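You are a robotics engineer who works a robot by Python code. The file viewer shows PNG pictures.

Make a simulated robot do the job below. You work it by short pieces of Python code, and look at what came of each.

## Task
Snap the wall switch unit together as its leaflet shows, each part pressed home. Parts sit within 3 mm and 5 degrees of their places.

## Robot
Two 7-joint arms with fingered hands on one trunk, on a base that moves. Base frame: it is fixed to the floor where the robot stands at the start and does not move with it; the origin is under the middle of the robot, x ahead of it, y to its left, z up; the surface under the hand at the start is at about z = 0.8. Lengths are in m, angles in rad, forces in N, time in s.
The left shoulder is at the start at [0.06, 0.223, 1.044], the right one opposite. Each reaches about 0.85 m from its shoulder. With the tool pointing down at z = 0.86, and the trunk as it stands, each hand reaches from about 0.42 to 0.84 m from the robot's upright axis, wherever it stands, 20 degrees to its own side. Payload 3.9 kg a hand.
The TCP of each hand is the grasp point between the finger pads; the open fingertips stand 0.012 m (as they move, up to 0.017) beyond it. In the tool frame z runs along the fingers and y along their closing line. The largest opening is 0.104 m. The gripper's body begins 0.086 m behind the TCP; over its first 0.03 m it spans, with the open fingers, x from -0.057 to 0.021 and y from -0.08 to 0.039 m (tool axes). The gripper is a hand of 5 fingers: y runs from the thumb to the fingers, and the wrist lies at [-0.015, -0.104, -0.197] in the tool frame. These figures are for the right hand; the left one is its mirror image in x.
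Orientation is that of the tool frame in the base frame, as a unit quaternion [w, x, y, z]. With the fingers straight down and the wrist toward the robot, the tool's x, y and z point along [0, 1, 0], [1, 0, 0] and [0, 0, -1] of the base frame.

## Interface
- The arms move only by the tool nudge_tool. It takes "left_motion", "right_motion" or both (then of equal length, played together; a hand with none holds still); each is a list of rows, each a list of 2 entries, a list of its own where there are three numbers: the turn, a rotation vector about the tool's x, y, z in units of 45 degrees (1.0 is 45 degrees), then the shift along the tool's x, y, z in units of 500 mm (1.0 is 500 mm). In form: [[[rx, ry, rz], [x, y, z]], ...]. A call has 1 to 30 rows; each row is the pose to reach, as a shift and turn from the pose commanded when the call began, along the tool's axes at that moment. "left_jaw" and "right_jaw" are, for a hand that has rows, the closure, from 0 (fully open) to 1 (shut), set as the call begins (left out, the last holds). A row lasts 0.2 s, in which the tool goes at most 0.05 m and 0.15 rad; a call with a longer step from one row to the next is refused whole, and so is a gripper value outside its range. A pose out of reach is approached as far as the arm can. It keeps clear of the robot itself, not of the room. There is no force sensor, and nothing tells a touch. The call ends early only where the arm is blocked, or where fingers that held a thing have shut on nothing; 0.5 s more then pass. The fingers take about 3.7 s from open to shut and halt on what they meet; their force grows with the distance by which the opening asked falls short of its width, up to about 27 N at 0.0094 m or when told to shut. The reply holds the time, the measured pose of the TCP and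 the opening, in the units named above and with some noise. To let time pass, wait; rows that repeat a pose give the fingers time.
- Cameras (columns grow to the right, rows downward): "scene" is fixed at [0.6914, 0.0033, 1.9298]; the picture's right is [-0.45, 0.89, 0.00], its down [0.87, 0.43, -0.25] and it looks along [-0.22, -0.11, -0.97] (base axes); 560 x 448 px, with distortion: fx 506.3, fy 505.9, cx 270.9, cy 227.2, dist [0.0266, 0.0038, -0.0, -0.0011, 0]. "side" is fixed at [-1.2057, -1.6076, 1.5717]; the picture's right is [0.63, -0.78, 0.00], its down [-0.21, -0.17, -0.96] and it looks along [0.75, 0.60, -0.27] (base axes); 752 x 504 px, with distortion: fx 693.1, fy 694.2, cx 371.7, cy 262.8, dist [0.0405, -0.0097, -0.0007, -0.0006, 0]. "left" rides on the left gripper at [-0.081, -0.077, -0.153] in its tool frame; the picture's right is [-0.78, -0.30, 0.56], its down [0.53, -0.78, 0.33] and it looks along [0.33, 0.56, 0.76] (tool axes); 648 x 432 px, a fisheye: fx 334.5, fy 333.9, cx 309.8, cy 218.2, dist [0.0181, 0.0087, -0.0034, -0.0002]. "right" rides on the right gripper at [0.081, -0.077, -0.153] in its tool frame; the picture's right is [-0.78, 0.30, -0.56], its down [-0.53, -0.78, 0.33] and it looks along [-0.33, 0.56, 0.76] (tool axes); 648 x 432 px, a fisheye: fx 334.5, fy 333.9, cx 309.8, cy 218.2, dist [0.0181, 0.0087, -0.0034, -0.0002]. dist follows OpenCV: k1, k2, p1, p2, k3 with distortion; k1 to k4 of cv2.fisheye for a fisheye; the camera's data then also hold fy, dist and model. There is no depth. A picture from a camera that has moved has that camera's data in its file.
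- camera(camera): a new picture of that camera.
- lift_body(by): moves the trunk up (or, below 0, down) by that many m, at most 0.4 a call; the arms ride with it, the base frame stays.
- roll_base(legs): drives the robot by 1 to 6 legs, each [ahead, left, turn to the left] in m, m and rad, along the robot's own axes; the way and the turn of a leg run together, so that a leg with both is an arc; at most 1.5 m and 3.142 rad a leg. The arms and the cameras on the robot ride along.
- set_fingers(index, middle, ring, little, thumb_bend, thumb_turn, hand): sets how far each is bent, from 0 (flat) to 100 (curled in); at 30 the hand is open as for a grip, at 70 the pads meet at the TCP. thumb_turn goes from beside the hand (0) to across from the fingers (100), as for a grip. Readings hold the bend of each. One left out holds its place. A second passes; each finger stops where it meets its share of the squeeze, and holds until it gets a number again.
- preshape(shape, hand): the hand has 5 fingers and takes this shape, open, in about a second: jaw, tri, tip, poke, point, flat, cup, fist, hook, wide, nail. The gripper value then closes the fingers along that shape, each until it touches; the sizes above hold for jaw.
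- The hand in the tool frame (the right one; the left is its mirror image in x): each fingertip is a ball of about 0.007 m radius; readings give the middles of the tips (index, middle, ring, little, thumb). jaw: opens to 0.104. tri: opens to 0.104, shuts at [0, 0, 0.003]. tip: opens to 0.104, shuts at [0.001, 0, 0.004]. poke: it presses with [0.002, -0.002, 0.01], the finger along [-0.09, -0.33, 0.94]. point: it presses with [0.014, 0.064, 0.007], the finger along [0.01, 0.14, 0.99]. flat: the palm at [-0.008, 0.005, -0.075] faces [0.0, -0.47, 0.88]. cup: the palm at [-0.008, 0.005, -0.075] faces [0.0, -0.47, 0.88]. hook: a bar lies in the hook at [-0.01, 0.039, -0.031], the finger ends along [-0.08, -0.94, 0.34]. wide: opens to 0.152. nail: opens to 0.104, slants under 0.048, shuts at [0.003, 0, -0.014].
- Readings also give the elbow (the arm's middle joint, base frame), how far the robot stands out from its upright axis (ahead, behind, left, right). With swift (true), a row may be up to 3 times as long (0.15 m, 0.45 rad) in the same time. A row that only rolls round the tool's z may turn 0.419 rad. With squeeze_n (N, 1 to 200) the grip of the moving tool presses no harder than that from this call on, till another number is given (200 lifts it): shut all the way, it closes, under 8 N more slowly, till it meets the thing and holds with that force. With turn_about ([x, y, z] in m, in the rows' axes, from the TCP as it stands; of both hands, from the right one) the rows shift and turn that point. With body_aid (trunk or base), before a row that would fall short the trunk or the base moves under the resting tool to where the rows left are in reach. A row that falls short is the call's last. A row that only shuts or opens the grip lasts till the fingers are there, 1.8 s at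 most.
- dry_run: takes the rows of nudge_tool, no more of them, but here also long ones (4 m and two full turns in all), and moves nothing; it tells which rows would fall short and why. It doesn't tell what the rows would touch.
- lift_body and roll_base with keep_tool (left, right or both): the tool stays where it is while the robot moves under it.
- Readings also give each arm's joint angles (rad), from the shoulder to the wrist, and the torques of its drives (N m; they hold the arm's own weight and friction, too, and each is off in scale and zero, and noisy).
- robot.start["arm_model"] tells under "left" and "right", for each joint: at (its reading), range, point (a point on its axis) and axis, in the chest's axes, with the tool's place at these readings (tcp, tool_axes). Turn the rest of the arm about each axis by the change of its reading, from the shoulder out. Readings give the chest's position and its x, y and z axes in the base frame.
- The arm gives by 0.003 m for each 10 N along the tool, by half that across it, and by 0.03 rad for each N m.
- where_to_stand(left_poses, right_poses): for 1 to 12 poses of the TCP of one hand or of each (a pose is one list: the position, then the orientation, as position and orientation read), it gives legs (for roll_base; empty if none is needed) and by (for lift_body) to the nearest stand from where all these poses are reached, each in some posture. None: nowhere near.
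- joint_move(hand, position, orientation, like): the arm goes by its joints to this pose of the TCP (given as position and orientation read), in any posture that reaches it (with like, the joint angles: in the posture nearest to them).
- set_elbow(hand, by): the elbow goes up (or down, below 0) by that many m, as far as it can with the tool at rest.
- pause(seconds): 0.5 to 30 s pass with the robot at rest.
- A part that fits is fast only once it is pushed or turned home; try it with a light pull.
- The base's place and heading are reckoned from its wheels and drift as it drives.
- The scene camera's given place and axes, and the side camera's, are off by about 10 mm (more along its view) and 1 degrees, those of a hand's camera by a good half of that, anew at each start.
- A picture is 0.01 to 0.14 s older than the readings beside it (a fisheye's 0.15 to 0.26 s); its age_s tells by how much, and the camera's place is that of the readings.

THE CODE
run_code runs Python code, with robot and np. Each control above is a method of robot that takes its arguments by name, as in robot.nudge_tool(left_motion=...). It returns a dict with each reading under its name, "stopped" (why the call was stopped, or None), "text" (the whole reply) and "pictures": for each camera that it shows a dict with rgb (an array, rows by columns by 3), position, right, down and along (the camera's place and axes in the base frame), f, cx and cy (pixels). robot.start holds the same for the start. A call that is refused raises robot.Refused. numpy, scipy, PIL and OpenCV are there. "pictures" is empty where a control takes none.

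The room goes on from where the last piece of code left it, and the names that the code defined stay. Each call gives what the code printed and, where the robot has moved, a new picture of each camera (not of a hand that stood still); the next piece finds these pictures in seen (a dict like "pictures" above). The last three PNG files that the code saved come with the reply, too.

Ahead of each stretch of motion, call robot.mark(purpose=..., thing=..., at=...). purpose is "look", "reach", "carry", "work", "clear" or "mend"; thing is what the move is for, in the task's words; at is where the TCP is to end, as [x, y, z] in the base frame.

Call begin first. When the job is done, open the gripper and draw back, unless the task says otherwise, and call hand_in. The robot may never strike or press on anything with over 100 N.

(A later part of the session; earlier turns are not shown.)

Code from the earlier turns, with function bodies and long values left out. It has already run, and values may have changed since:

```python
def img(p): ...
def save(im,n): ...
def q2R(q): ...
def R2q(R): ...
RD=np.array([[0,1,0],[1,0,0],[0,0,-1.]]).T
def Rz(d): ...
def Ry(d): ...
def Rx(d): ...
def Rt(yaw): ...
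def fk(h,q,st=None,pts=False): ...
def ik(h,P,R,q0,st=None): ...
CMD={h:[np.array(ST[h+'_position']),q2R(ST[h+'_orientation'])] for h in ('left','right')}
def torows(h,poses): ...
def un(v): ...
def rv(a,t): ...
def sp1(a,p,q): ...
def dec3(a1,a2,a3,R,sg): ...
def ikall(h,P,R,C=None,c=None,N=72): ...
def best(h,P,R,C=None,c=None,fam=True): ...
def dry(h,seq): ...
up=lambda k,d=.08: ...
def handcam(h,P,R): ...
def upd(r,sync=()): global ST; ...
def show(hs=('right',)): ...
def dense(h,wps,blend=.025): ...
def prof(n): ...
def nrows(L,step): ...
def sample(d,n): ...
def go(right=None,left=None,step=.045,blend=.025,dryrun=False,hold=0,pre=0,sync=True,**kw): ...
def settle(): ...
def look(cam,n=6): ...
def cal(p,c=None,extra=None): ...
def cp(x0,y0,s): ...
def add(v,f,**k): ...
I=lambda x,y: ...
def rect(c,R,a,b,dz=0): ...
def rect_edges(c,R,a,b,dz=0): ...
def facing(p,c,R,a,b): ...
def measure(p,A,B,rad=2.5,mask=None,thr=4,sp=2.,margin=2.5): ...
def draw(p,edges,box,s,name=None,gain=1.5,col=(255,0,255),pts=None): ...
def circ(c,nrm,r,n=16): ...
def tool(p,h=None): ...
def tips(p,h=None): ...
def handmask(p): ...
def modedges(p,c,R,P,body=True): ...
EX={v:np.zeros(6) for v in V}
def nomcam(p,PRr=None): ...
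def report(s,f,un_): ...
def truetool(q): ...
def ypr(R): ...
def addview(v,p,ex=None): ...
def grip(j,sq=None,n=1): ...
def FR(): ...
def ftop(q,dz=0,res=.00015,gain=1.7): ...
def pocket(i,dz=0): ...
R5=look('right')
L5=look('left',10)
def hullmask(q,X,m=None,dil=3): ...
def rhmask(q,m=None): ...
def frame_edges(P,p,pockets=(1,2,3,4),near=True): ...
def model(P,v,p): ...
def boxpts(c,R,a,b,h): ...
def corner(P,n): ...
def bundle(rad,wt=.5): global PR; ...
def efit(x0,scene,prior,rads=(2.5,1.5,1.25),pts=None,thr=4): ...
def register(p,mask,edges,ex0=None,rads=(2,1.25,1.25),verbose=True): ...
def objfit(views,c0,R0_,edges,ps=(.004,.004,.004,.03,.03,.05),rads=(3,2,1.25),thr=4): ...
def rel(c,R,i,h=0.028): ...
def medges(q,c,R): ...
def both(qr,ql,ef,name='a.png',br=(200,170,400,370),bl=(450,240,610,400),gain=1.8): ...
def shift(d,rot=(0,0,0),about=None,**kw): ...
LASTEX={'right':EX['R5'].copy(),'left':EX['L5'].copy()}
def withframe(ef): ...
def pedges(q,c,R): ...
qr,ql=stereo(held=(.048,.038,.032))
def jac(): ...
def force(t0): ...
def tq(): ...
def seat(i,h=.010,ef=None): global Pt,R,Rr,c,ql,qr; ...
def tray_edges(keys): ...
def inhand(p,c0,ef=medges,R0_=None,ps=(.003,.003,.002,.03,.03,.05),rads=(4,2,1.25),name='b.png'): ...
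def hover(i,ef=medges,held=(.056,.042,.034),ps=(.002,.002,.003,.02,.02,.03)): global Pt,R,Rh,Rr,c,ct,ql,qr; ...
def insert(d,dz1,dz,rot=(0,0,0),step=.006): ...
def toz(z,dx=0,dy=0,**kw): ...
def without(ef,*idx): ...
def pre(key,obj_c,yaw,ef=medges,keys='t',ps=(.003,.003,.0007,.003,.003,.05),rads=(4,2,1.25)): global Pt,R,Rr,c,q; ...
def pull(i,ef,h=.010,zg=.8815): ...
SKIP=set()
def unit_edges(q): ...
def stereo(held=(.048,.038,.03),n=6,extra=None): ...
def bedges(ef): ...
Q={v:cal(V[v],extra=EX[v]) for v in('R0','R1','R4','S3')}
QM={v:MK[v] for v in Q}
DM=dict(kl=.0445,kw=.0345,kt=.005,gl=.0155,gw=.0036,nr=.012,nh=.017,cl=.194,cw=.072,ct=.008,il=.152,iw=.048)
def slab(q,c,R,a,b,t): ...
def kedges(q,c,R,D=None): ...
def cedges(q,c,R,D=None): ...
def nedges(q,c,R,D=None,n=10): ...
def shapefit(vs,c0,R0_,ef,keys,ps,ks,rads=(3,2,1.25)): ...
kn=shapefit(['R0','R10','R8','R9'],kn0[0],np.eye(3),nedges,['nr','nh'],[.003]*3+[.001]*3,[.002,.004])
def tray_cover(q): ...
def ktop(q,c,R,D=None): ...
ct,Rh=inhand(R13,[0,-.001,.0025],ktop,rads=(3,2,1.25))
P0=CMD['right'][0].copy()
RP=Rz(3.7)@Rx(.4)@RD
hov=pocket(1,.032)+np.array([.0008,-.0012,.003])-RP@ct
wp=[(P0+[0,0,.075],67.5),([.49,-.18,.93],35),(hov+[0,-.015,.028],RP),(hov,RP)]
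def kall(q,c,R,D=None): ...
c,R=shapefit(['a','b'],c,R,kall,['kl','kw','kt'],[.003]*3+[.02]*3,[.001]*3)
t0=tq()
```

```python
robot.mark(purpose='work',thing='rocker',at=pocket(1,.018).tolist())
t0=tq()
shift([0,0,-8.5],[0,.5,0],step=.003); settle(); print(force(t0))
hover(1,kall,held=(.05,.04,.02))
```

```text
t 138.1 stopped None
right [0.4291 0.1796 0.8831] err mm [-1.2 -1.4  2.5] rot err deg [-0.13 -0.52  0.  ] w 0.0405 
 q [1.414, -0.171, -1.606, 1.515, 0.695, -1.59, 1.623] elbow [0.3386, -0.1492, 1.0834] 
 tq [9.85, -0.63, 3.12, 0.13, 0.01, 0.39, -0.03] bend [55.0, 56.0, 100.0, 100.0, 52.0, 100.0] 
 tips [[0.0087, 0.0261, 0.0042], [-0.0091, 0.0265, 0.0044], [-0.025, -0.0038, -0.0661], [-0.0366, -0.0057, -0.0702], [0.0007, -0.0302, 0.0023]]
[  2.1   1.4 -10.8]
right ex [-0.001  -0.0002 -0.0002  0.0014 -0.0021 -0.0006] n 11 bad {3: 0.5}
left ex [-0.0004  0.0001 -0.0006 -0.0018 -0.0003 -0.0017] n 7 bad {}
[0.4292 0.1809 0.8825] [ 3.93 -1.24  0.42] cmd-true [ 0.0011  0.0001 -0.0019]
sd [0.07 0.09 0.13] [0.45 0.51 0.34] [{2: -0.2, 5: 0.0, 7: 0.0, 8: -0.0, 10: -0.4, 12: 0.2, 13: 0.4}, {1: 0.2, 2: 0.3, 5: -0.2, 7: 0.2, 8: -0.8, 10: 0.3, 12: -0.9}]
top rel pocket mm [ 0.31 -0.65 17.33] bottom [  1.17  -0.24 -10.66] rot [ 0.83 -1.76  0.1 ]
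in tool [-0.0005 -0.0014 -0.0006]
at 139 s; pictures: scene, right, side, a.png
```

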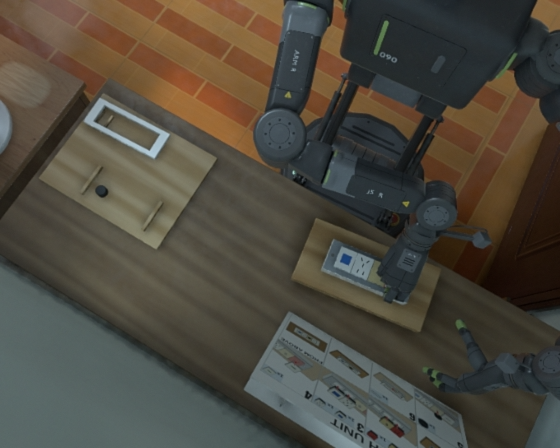

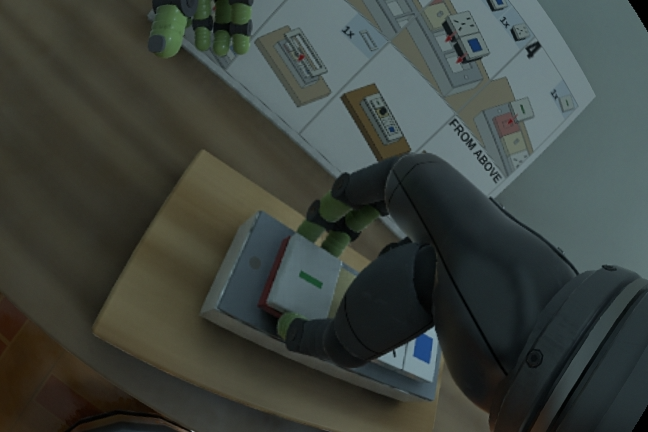

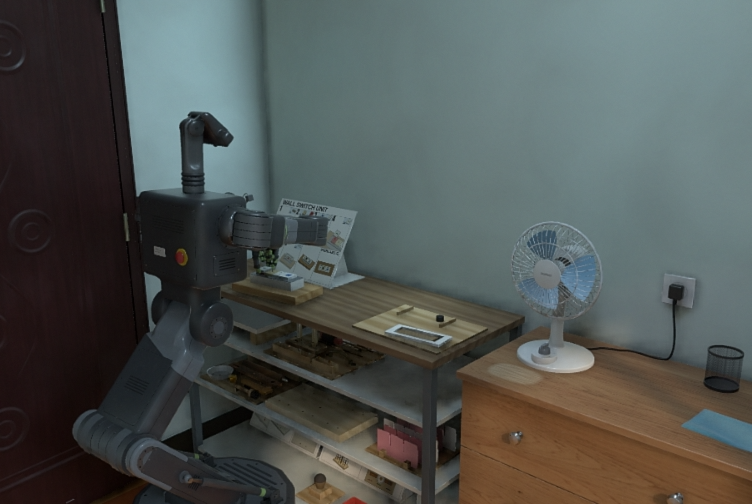

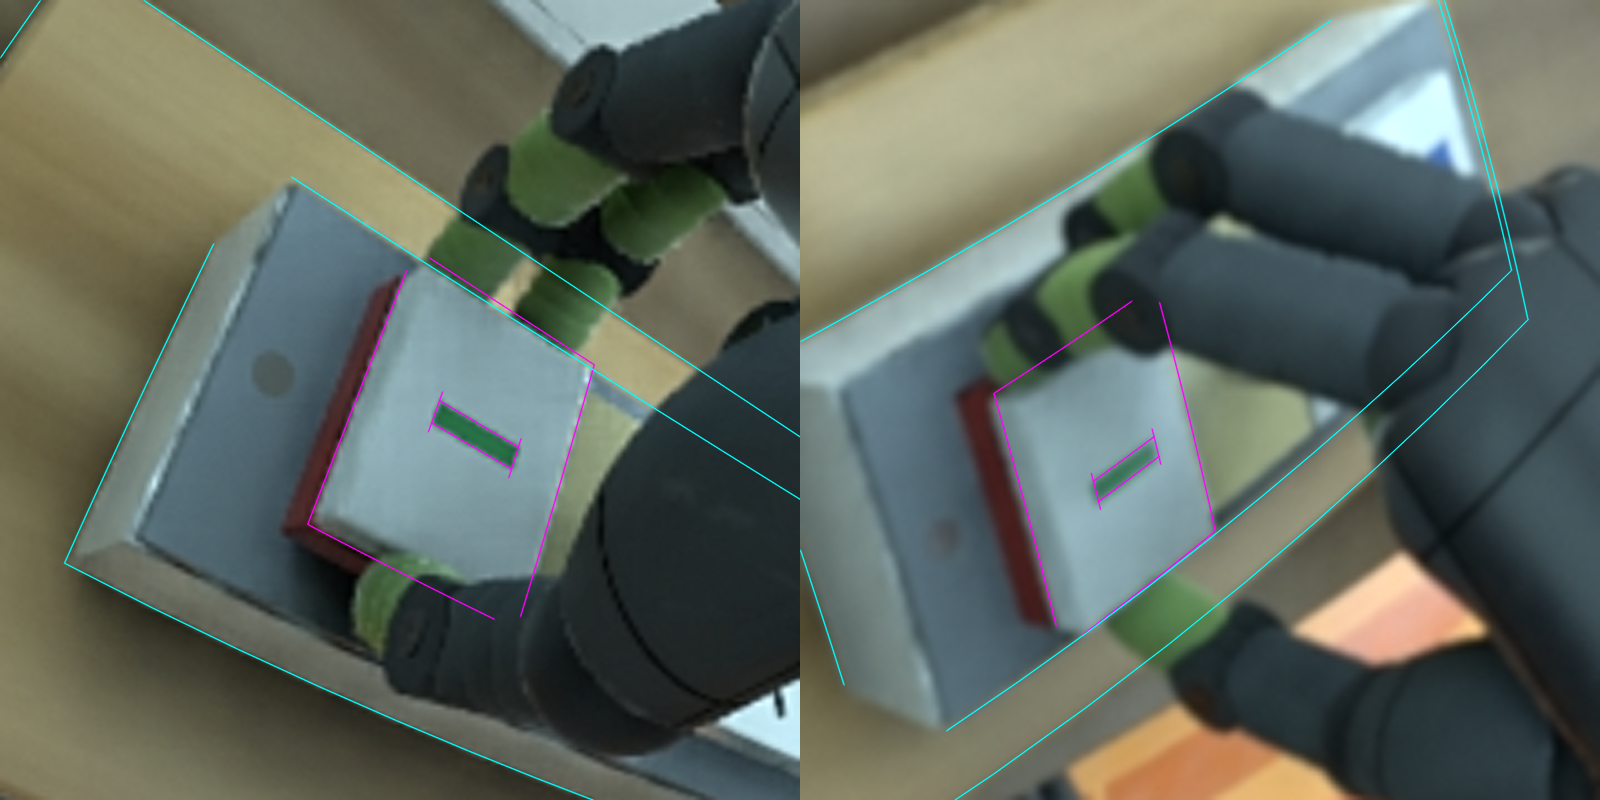

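```python
grip(.47,200)
shift([-.5,0,(.905-CMD['right'][0][2])*1000],[-.2,.8,.3],step=.012)
grip(.83); t0=tq()
seat(1,.0175,kall)
toz(.887,step=.004); settle(); print('force',force(t0))
seat(1,.017,kall)
```

```text
t 140.1 stopped None
right [0.429  0.18   0.8779] err mm [-1.3 -1.  -2.7] rot err deg [-0.4   0.2   0.17] w 0.0559 
 q [1.407, -0.171, -1.609, 1.513, 0.696, -1.587, 1.621] elbow [0.3381, -0.1474, 1.0831] 
 tq [14.23, -1.08, 6.17, 0.69, -0.61, 0.0, -0.02] bend [48.0, 48.0, 96.0, 97.0, 50.0, 100.0] 
 tips [[0.0077, 0.0342, 0.004], [-0.009, 0.0353, 0.0039], [-0.0253, -0.007, -0.0563], [-0.0369, -0.008, -0.0626], [0.0004, -0.0356, 0.0032]]
t 141.4 stopped None
right [0.4287 0.1809 0.9025] err mm [-1.1 -0.1 -2.5] rot err deg [-0.56 -0.2   0.36] w 0.0565 
 q [1.44, -0.171, -1.562, 1.525, 0.737, -1.621, 1.588] elbow [0.3403, -0.1482, 1.0944] 
 tq [14.77, -2.04, 6.16, 0.82, -0.6, -0.03, 0.0] bend [48.0, 49.0, 95.0, 96.0, 46.0, 100.0] 
 tips [[0.0077, 0.0342, 0.004], [-0.0084, 0.0356, 0.0043], [-0.0253, -0.007, -0.0563], [-0.0375, -0.009, -0.0619], [0.0, -0.0353, 0.0034]]
t 142.7 stopped None
right [0.4287 0.1809 0.9024] err mm [-1.1 -0.1 -2.6] rot err deg [-0.56 -0.2   0.36] w 0.0174 
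 q [1.44, -0.171, -1.562, 1.525, 0.735, -1.621, 1.588] elbow [0.3403, -0.1482, 1.0944] 
 tq [14.8, -1.34, 6.15, 0.53, -0.59, 0.02, 0.05] bend [66.0, 66.0, 96.0, 97.0, 64.0, 100.0] 
 tips [[0.0082, 0.0131, 0.0033], [-0.0091, 0.0134, 0.0035], [-0.0247, -0.0068, -0.0576], [-0.0359, -0.0081, -0.0628], [0.0012, -0.0118, 0.0018]]
right ex [ 0.0005 -0.0005 -0.0012  0.0001 -0.0022 -0.0006] n 11 bad {}
left ex [-0.0002 -0.0003  0.0006  0.0001 -0.0033 -0.0022] n 6 bad {}
[0.4283 0.1815 0.9019] [ 4.47 -0.12 -0.11] cmd-true [ 0.0015 -0.0005  0.0031]
sd [0.12 0.14 0.24] [0.64 0.77 0.46] [{2: 0.0, 8: 0.2, 12: 0.1, 13: 0.2}, {1: 0.1, 8: -0.1, 12: -0.4, 15: 0.7}]
top rel pocket mm [ 0.57  0.   17.65] bottom [  1.19  -0.11 -10.34] rot [-0.23 -1.28  0.49]
in tool [-0.0004 -0.0003  0.0185]
t 144.7 stopped None
right [0.4269 0.1803 0.8954] err mm [-2.9 -0.7  8.4] rot err deg [-0.07 -0.34  0.2 ] w 0.0188 
 q [1.422, -0.171, -1.567, 1.515, 0.719, -1.607, 1.588] elbow [0.3408, -0.148, 1.0865] 
 tq [5.64, 0.35, -0.59, -0.3, 0.91, 0.17, -0.06] bend [63.0, 63.0, 95.0, 96.0, 62.0, 100.0] 
 tips [[0.0088, 0.0164, 0.0035], [-0.0078, 0.0164, 0.0037], [-0.0249, -0.0071, -0.055], [-0.0364, -0.0081, -0.0625], [-0.001, -0.0165, 0.0031]]
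force [  2.5   2.7 -20.9]
right ex [ 0.0009 -0.0012 -0.0009  0.002  -0.     -0.0006] n 11 bad {}
left ex [ 0.0001  0.      0.0001 -0.0014 -0.0019 -0.0022] n 6 bad {}
[0.428  0.1818 0.8961] [ 4.39 -0.36  0.29] cmd-true [ 0.0018 -0.0008 -0.0091]
sd [0.08 0.1  0.14] [0.46 0.64 0.45] [{2: -0.1, 5: 0.0, 7: 0.1, 8: 0.3, 12: 0.1, 13: 0.7}, {1: 0.2, 2: 0.1, 5: -0.2, 8: -0.3, 12: -0.4, 15: 0.3}]
top rel pocket mm [ 0.25  0.14 17.67] bottom [  1.    -0.12 -10.32] rot [-0.55 -1.53  0.57]
in tool [-0.0007 -0.0004  0.0127]
at 145 s; pictures: scene, right, side, a.png
```

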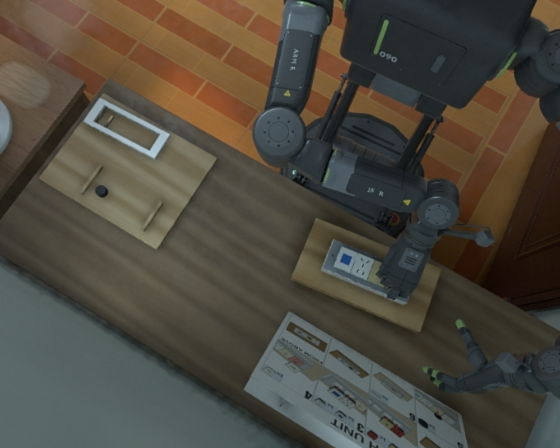

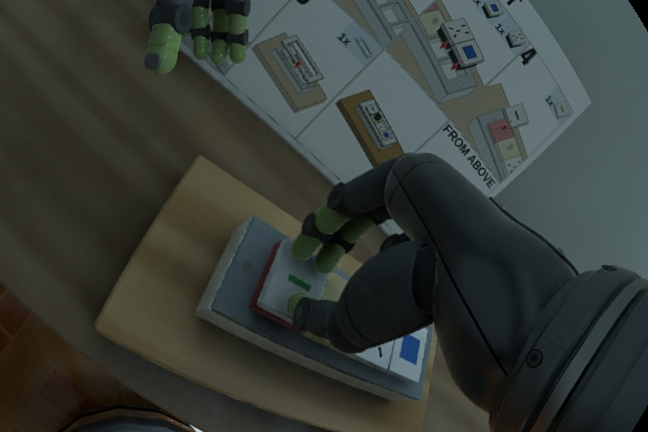

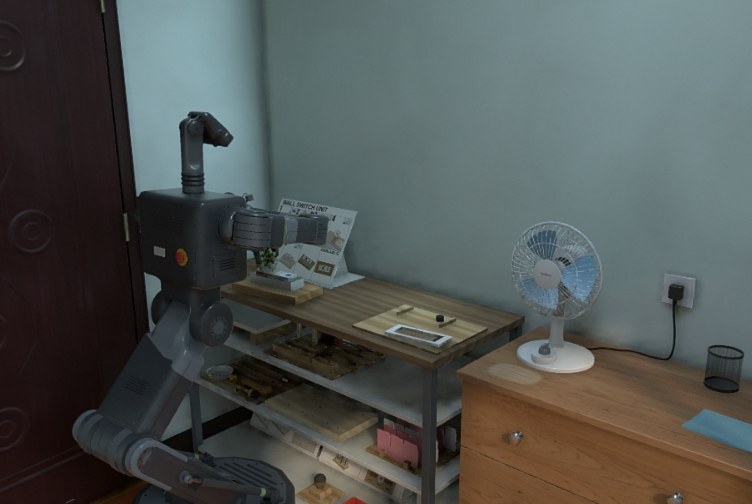

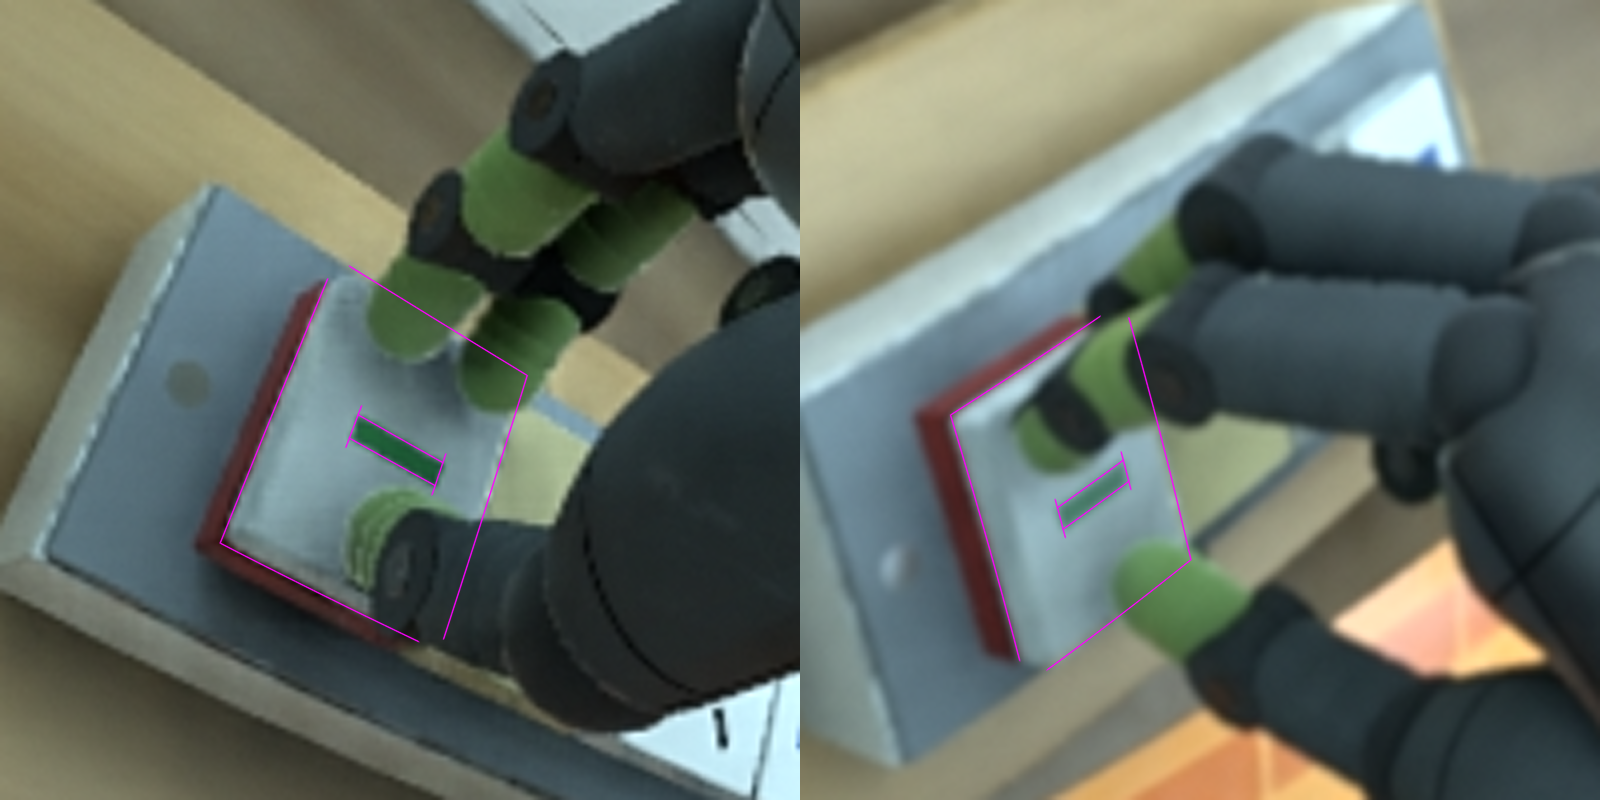

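```python
toz(.903,step=.01)
grip(.48)
toz(.8885,step=.008)
grip(1,5,n=4); settle(); show()
seat(1,.0175,kall); t0=tq()
shift([0,0,2.5],step=.002,hold=2); print('force',force(t0))
seat(1,.0175,kall)
```

```text
t 146.2 stopped None
right [0.4285 0.1809 0.9003] err mm [-1.3 -0.1 -2.7] rot err deg [-0.47 -0.28  0.2 ] w 0.0164 
 q [1.431, -0.173, -1.559, 1.52, 0.726, -1.623, 1.583] elbow [0.3383, -0.1477, 1.0939] 
 tq [14.95, -1.74, 5.88, 0.95, -0.69, -0.02, 0.04] bend [63.0, 63.0, 95.0, 96.0, 64.0, 100.0] 
 tips [[0.0088, 0.0164, 0.0035], [-0.0078, 0.0164, 0.0037], [-0.0249, -0.0071, -0.055], [-0.0364, -0.0081, -0.0625], [0.0021, -0.0165, 0.003]]
t 147.1 stopped None
right [0.4287 0.1806 0.9003] err mm [-1.1 -0.4 -2.7] rot err deg [-0.47 -0.28  0.2 ] w 0.0514 
 q [1.431, -0.173, -1.56, 1.52, 0.724, -1.623, 1.583] elbow [0.3383, -0.1477, 1.0939] 
 tq [14.46, -1.58, 6.08, 0.69, -0.62, 0.04, 0.03] bend [49.0, 49.0, 95.0, 96.0, 51.0, 100.0] 
 tips [[0.0096, 0.0344, 0.0043], [-0.0075, 0.0337, 0.0046], [-0.0249, -0.0071, -0.055], [-0.0364, -0.0081, -0.0625], [0.0002, -0.0339, 0.0029]]
t 148.2 stopped None
right [0.4281 0.1801 0.8854] err mm [-1.7 -0.9 -3.1] rot err deg [-0.47 -0.28  0.2 ] w 0.0515 
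 q [1.405, -0.171, -1.58, 1.513, 0.703, -1.604, 1.59] elbow [0.3385, -0.1499, 1.0859] 
 tq [15.0, -2.59, 6.31, 0.81, -0.57, 0.0, -0.01] bend [49.0, 49.0, 95.0, 96.0, 51.0, 100.0] 
 tips [[0.0096, 0.0344, 0.0043], [-0.0075, 0.0337, 0.0046], [-0.0249, -0.0071, -0.055], [-0.0364, -0.0081, -0.0625], [0.0006, -0.0353, 0.0035]]
t 149.9 stopped None
right [0.4279 0.1802 0.8853] err mm [-1.9 -0.8 -3.2] rot err deg [-0.47 -0.28  0.2 ] w 0.0426 
 q [1.405, -0.171, -1.58, 1.513, 0.703, -1.604, 1.59] elbow [0.3385, -0.1499, 1.0859] 
 tq [15.09, -1.28, 6.51, 0.59, -0.85, 0.01, 0.04] bend [55.0, 55.0, 100.0, 100.0, 54.0, 100.0] 
 tips [[0.009, 0.027, 0.0033], [-0.0091, 0.0272, 0.0033], [-0.0255, -0.0068, -0.0625], [-0.0357, -0.007, -0.0679], [-0.0003, -0.0304, 0.0025]]
t 150.4 stopped None
right [0.4279 0.1802 0.8853] err mm [-1.9 -0.8 -3.2] rot err deg [-0.47 -0.28  0.2 ] w 0.0426 
 q [1.405, -0.171, -1.58, 1.513, 0.703, -1.604, 1.59] elbow [0.3385, -0.1499, 1.0859] 
 tq [15.16, -1.4, 6.5, 0.43, -0.85, 0.01, 0.04] bend [55.0, 55.0, 100.0, 100.0, 54.0, 100.0] 
 tips [[0.009, 0.027, 0.0033], [-0.0091, 0.0272, 0.0033], [-0.0251, -0.0055, -0.0642], [-0.0377, -0.0052, -0.0687], [-0.0003, -0.0304, 0.0025]]
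right ex [ 0.0001 -0.0002 -0.0003  0.0003 -0.0017 -0.0019] n 13 bad {}
left ex [ 0.0002 -0.0003 -0.0005 -0.0009 -0.0006 -0.0029] n 7 bad {1: 0.5}
[0.4283 0.1818 0.8857] [ 4.46 -0.11 -0.06] cmd-true [ 0.0015 -0.0008  0.0028]
sd [0.07 0.09 0.13] [0.43 0.55 0.35] [{2: -0.3, 5: -0.1, 7: 0.0, 8: 0.2, 10: -0.4, 12: -0.0, 13: 0.4}, {1: 0.2, 2: 0.4, 5: -0.1, 7: 0.3, 8: -0.4, 10: 0.3, 12: -0.7}]
top rel pocket mm [ 0.36 -0.19 17.52] bottom [  0.72   0.13 -10.47] rot [ 0.66 -0.72 -0.03]
in tool [-0.0009 -0.0005  0.0024]
t 151.3 stopped None
right [0.4283 0.1804 0.8853] err mm [-1.5 -0.6 -5.7] rot err deg [-0.56 -0.2   0.2 ] w 0.0425 
 q [1.407, -0.171, -1.578, 1.513, 0.703, -1.607, 1.59] elbow [0.338, -0.1462, 1.0846] 
 tq [16.25, -2.69, 7.31, 0.74, -1.19, 0.05, 0.11] bend [55.0, 55.0, 100.0, 100.0, 54.0, 100.0] 
 tips [[0.009, 0.027, 0.0033], [-0.0091, 0.0272, 0.0033], [-0.0251, -0.0055, -0.0642], [-0.0377, -0.0052, -0.0687], [-0.0003, -0.0304, 0.0025]]
force [-0.1  0.3  3. ]
right ex [-0.0004 -0.0002 -0.0007  0.0002 -0.0024 -0.0012] n 13 bad {}
left ex [ 0.0001 -0.0003 -0.0006 -0.0011 -0.0009 -0.0027] n 7 bad {}
[0.4284 0.1816 0.8862] [ 4.51 -0.07 -0.07] cmd-true [ 0.0013 -0.0006  0.0048]
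sd [0.07 0.09 0.13] [0.42 0.54 0.35] [{2: -0.2, 5: -0.1, 7: 0.1, 8: -0.0, 10: -0.5, 12: 0.1, 13: 0.6}, {1: 0.2, 2: 0.3, 5: -0.2, 7: 0.2, 8: -0.3, 10: 0.2, 12: -0.6}]
top rel pocket mm [ 0.3  -0.14 17.53] bottom [  0.6   -0.01 -10.46] rot [ 0.26 -0.63  0.1 ]
in tool [-0.0007 -0.0007  0.0029]
at 151 s; pictures: scene, right, side, a.png
```

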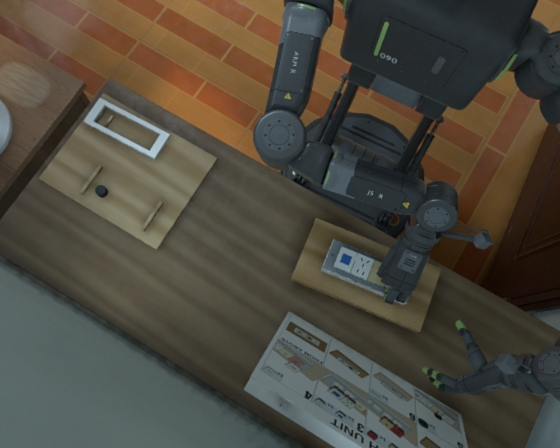

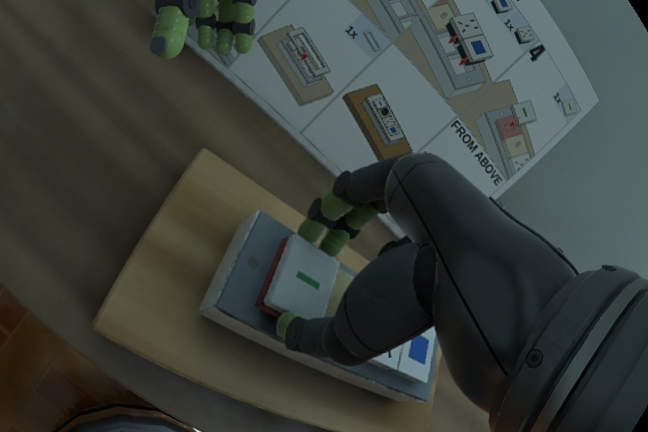

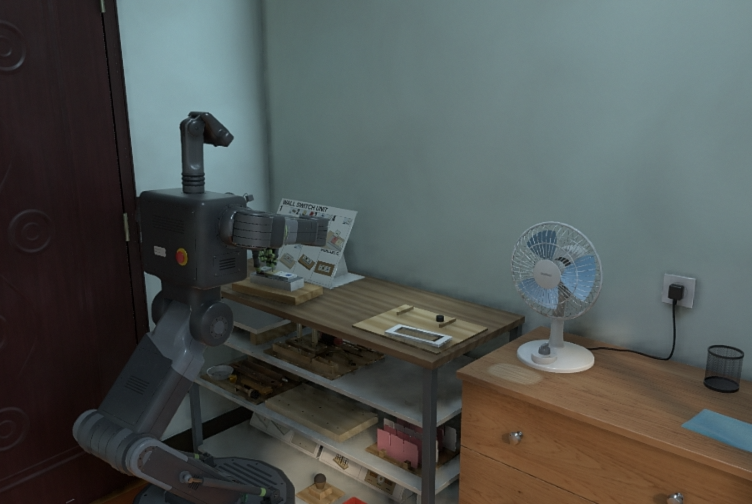

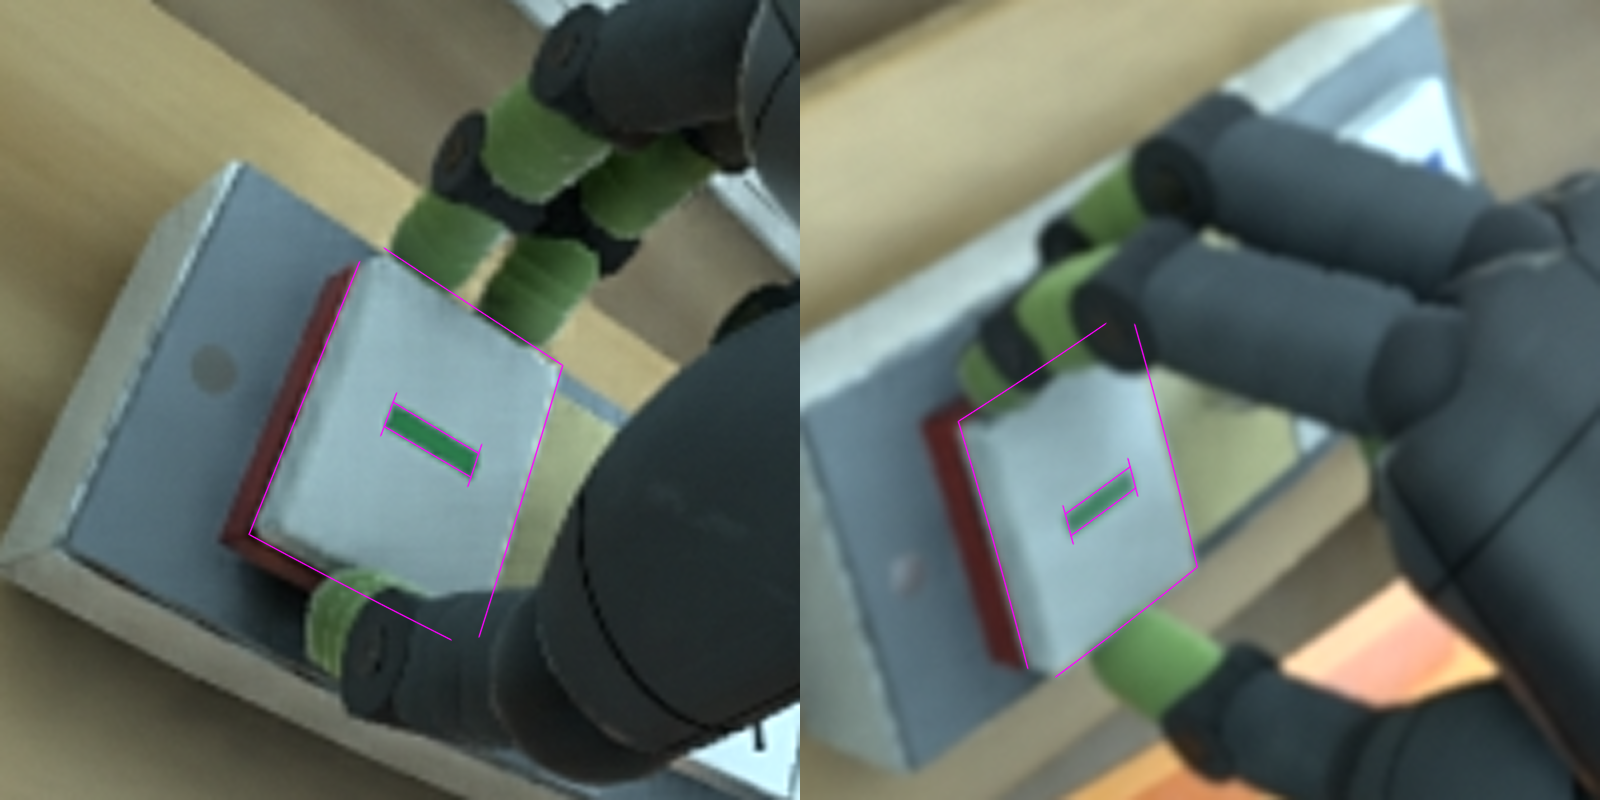

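```python
knob=kn[0].copy(); P0=CMD['right'][0].copy()
wp=[(P0+[0,0,.045],CMD['right'][1]),([.50,-.2,.92],4),(knob+[0,0,.07],4),(knob+[0,0,.028],4)]
print(dry('right',wp+[(knob,4),(knob+[0,0,.1],4),(pocket(2,.07),4),(pocket(2,.015),4)]))
robot.mark(purpose='clear',thing='rocker',at=pocket(1,.06).tolist())
grip(.48,200)
robot.mark(purpose='reach',thing='knob',at=knob.tolist())
go(right=wp,blend=.015,step=.042,sync=False); settle()
R14=look('right'); QM['R14']=handmask(R14); Q['R14']=register(R14,QM['R14'],tray_cover,rads=(3,2,1.25))
kn=shapefit(['R0','R10','R11','R8','R14'],kn[0],np.eye(3),nedges,['nr','nh'],[.003]*3+[.001]*3,[.002,.004])
q=Q['R14'];Pt,Rr=truetool(q); print(Pt,ypr(Rr),CMD['right'][0]-Pt,Rr.T@(kn[0]-Pt))
save(np.hstack([draw(q,nedges(q,*kn)[0],(230,230,330,340),8,gain=1.4),draw(q,[],(230,230,330,340),8,gain=3)]),'a.png')
```

```text
every row is in reach
t 152.9 stopped None
right [0.4283 0.1804 0.8877] err mm [-1.5 -0.6 -3.3] rot err deg [-0.47 -0.28  0.36] w 0.0543 
 q [1.408, -0.173, -1.576, 1.513, 0.705, -1.607, 1.588] elbow [0.3387, -0.1465, 1.0839] 
 tq [14.21, -1.54, 6.16, 0.84, -0.62, 0.01, 0.04] bend [49.0, 49.0, 97.0, 98.0, 49.0, 100.0] 
 tips [[0.0086, 0.0341, 0.004], [-0.0089, 0.0343, 0.0043], [-0.0252, -0.0066, -0.0591], [-0.0376, -0.0076, -0.0632], [-0.0007, -0.0352, 0.0033]]
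t 158.5 stopped None
right [ 0.5292 -0.5017  0.8516] err mm [-1.8  0.2  1.5] rot err deg [-0.4  -0.1   0.13] w 0.0543 
 q [1.347, 1.29, -1.536, 1.391, 1.496, -0.679, 0.052] elbow [0.134, -0.5322, 1.12] 
 tq [11.76, 6.19, 6.56, 0.05, -0.09, 0.57, 0.04] bend [49.0, 49.0, 95.0, 96.0, 49.0, 100.0] 
 tips [[0.0086, 0.0341, 0.004], [-0.0089, 0.0343, 0.0043], [-0.0246, -0.0075, -0.0556], [-0.0363, -0.0079, -0.0628], [-0.0007, -0.0352, 0.0033]]
right ex [-0.0005  0.0006  0.0005 -0.0008 -0.0021 -0.0001] n 5 bad {}
[ 0.5304 -0.5008  0.8239] [ 0.     -0.0242 -0.0102] {'nr': np.float64(12.43), 'nh': np.float64(14.45)} sd [0.35 0.29 0.68 0.98 0.97 1.   0.05 0.16]
[('R0', {}, 20), ('R10', {}, 22), ('R11', {}, 22), ('R8', {10: 0.7, 11: 1.1, 12: 1.3}, 20), ('R14', {}, 22)]
[ 0.53   -0.5004  0.851 ] [ 4.09 -0.06 -0.42] [ 0.0011 -0.0015 -0.0009] [-0.0003  0.0003  0.0272]
at 159 s; pictures: scene, right, side, a.png
```

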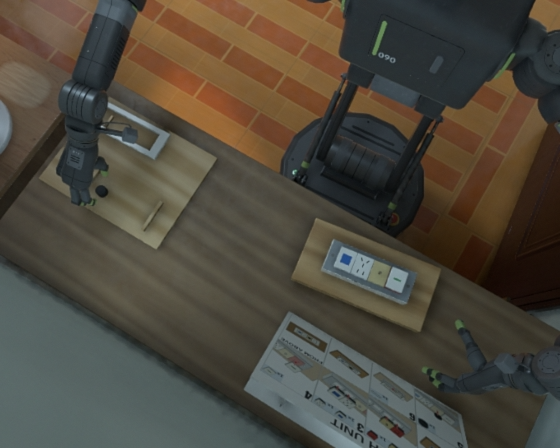

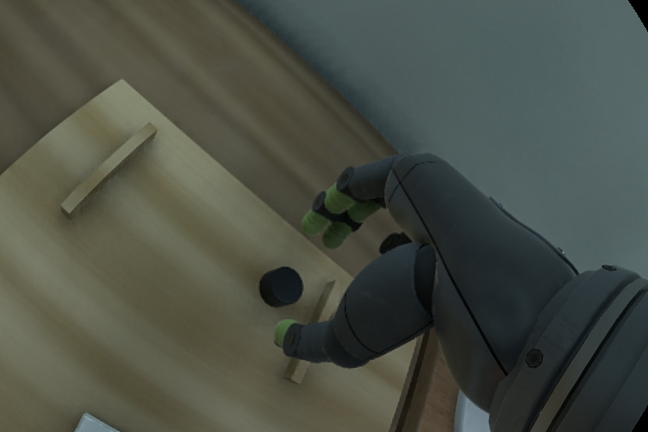

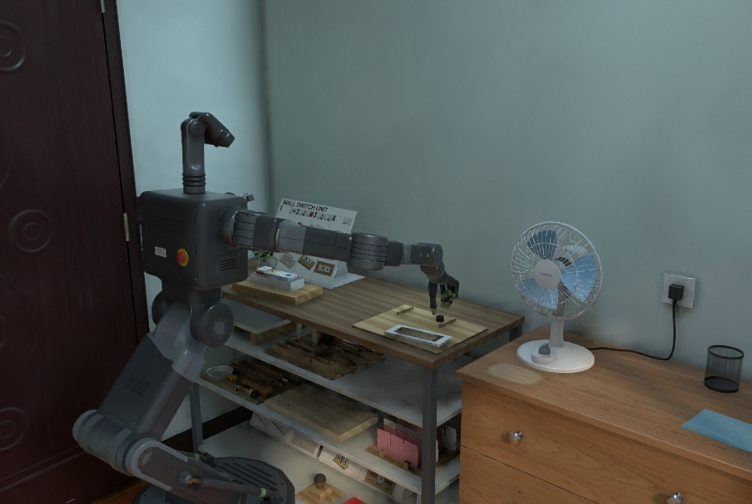

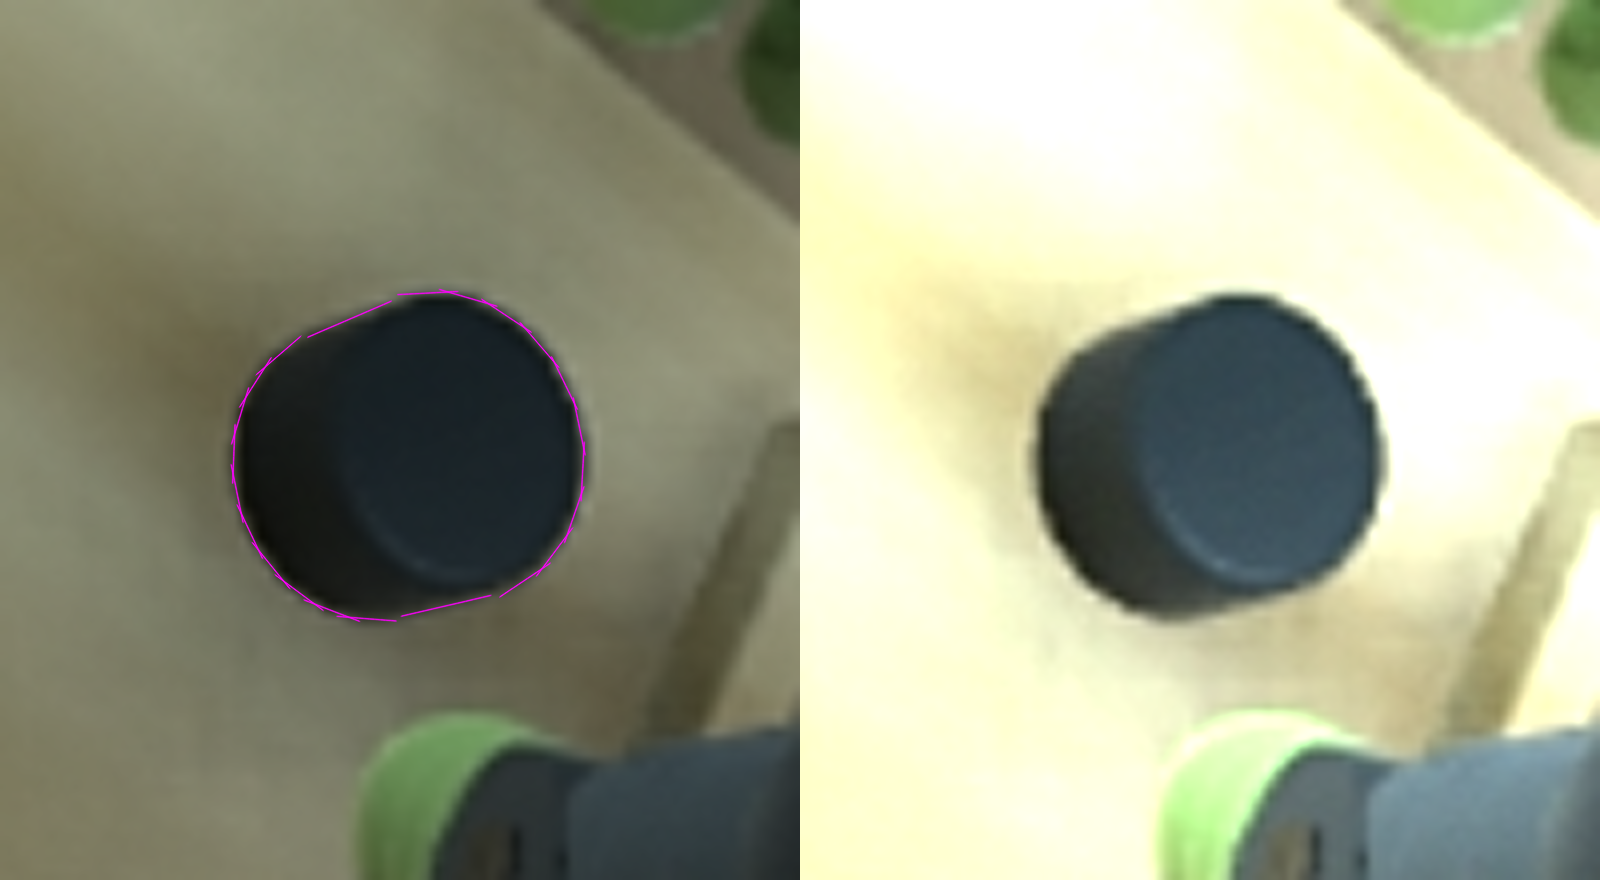

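```python
OFF=CMD['right'][0]-Pt
go(right=[(kn[0]+OFF+[-.0005,0,.0005],4)],step=.011,sync=False,right_jaw=.63)
grip(1,15,n=2)
R15=look('right')
ct,Rh=inhand(R15,[0,0,.001],nedges,rads=(3,2,1.25),ps=(.003,.003,.001,.03,.03,.001))
p=look('left',10); q=register(p,handmask(p),unit_edges,LASTEX['left'])
sh=lambda c,R:circ(c,R[:,2],.003)+circ(c+R[:,2]*.010,R[:,2],.003)
q5=cal(R5,extra=EX['R5']); P5,R5_=truetool(q5); c5=objfit([(q5,handmask(R5)),(cal(L5,extra=EX['L5']),None)],P5+R5_@[.002,.0007,-.0023],R5_@RD.T,medges)
save(np.hstack([draw(q,sh(pocket(2,.01),FR()[1]),(490,270,560,340),11,gain=1.6),draw(q5,sh(*c5),(280,240,350,310),11,gain=1.8)]),'a.png')
```

```text
t 160.2 stopped None
right [ 0.5296 -0.503   0.8239] err mm [-1.3 -0.6  0.5] rot err deg [-0.4  -0.1  -0.03] w 0.0372 
 q [1.293, 1.265, -1.545, 1.354, 1.501, -0.616, 0.042] elbow [0.1404, -0.5293, 1.1139] 
 tq [11.01, 6.5, 6.58, -0.23, -0.03, 0.62, 0.01] bend [55.0, 55.0, 95.0, 96.0, 55.0, 100.0] 
 tips [[0.0089, 0.0258, 0.0046], [-0.0095, 0.0257, 0.0039], [-0.0246, -0.0075, -0.0556], [-0.0366, -0.0089, -0.0614], [-0.0001, -0.0278, 0.0031]]
t 162.2 stopped None
right [ 0.5296 -0.503   0.8242] err mm [-1.3 -0.6  0.8] rot err deg [-0.4  -0.1  -0.03] w 0.0168 
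 q [1.295, 1.265, -1.545, 1.354, 1.501, -0.618, 0.042] elbow [0.1404, -0.5293, 1.1139] 
 tq [10.92, 6.7, 6.18, -0.16, 0.0, 0.54, 0.03] bend [64.0, 65.0, 99.0, 100.0, 62.0, 100.0] 
 tips [[0.0091, 0.013, 0.0043], [-0.0092, 0.0147, 0.0041], [-0.0246, -0.0065, -0.0619], [-0.0357, -0.0078, -0.0684], [0.0009, -0.0182, 0.0027]]
sd [0.31 0.38 0.55] [1.26 1.46 0.06] [{1: 0.0, 2: 0.0, 10: 0.0, 11: 0.0, 12: -0.1, 13: 0.1, 14: -0.2, 15: 0.1}]
in tool [ 0.0004 -0.0009  0.0009] rot [-0.   -0.01  0.11]
left ex [ 0.0015  0.0002  0.0005 -0.0003 -0.0012 -0.0028] n 16 bad {2: -0.9}
sd [0.09 0.13 0.14] [0.36 0.32 0.28] [{2: -0.1, 4: 0.0, 5: -0.1, 8: 0.0, 9: -0.2, 16: -0.3}, {1: 0.1, 2: -0.1, 4: -0.1, 7: -0.2, 8: 0.4, 13: -0.4, 15: -0.1, 17: 0.1}]
at 162 s; pictures: scene, right, side, b.png, a.png
```

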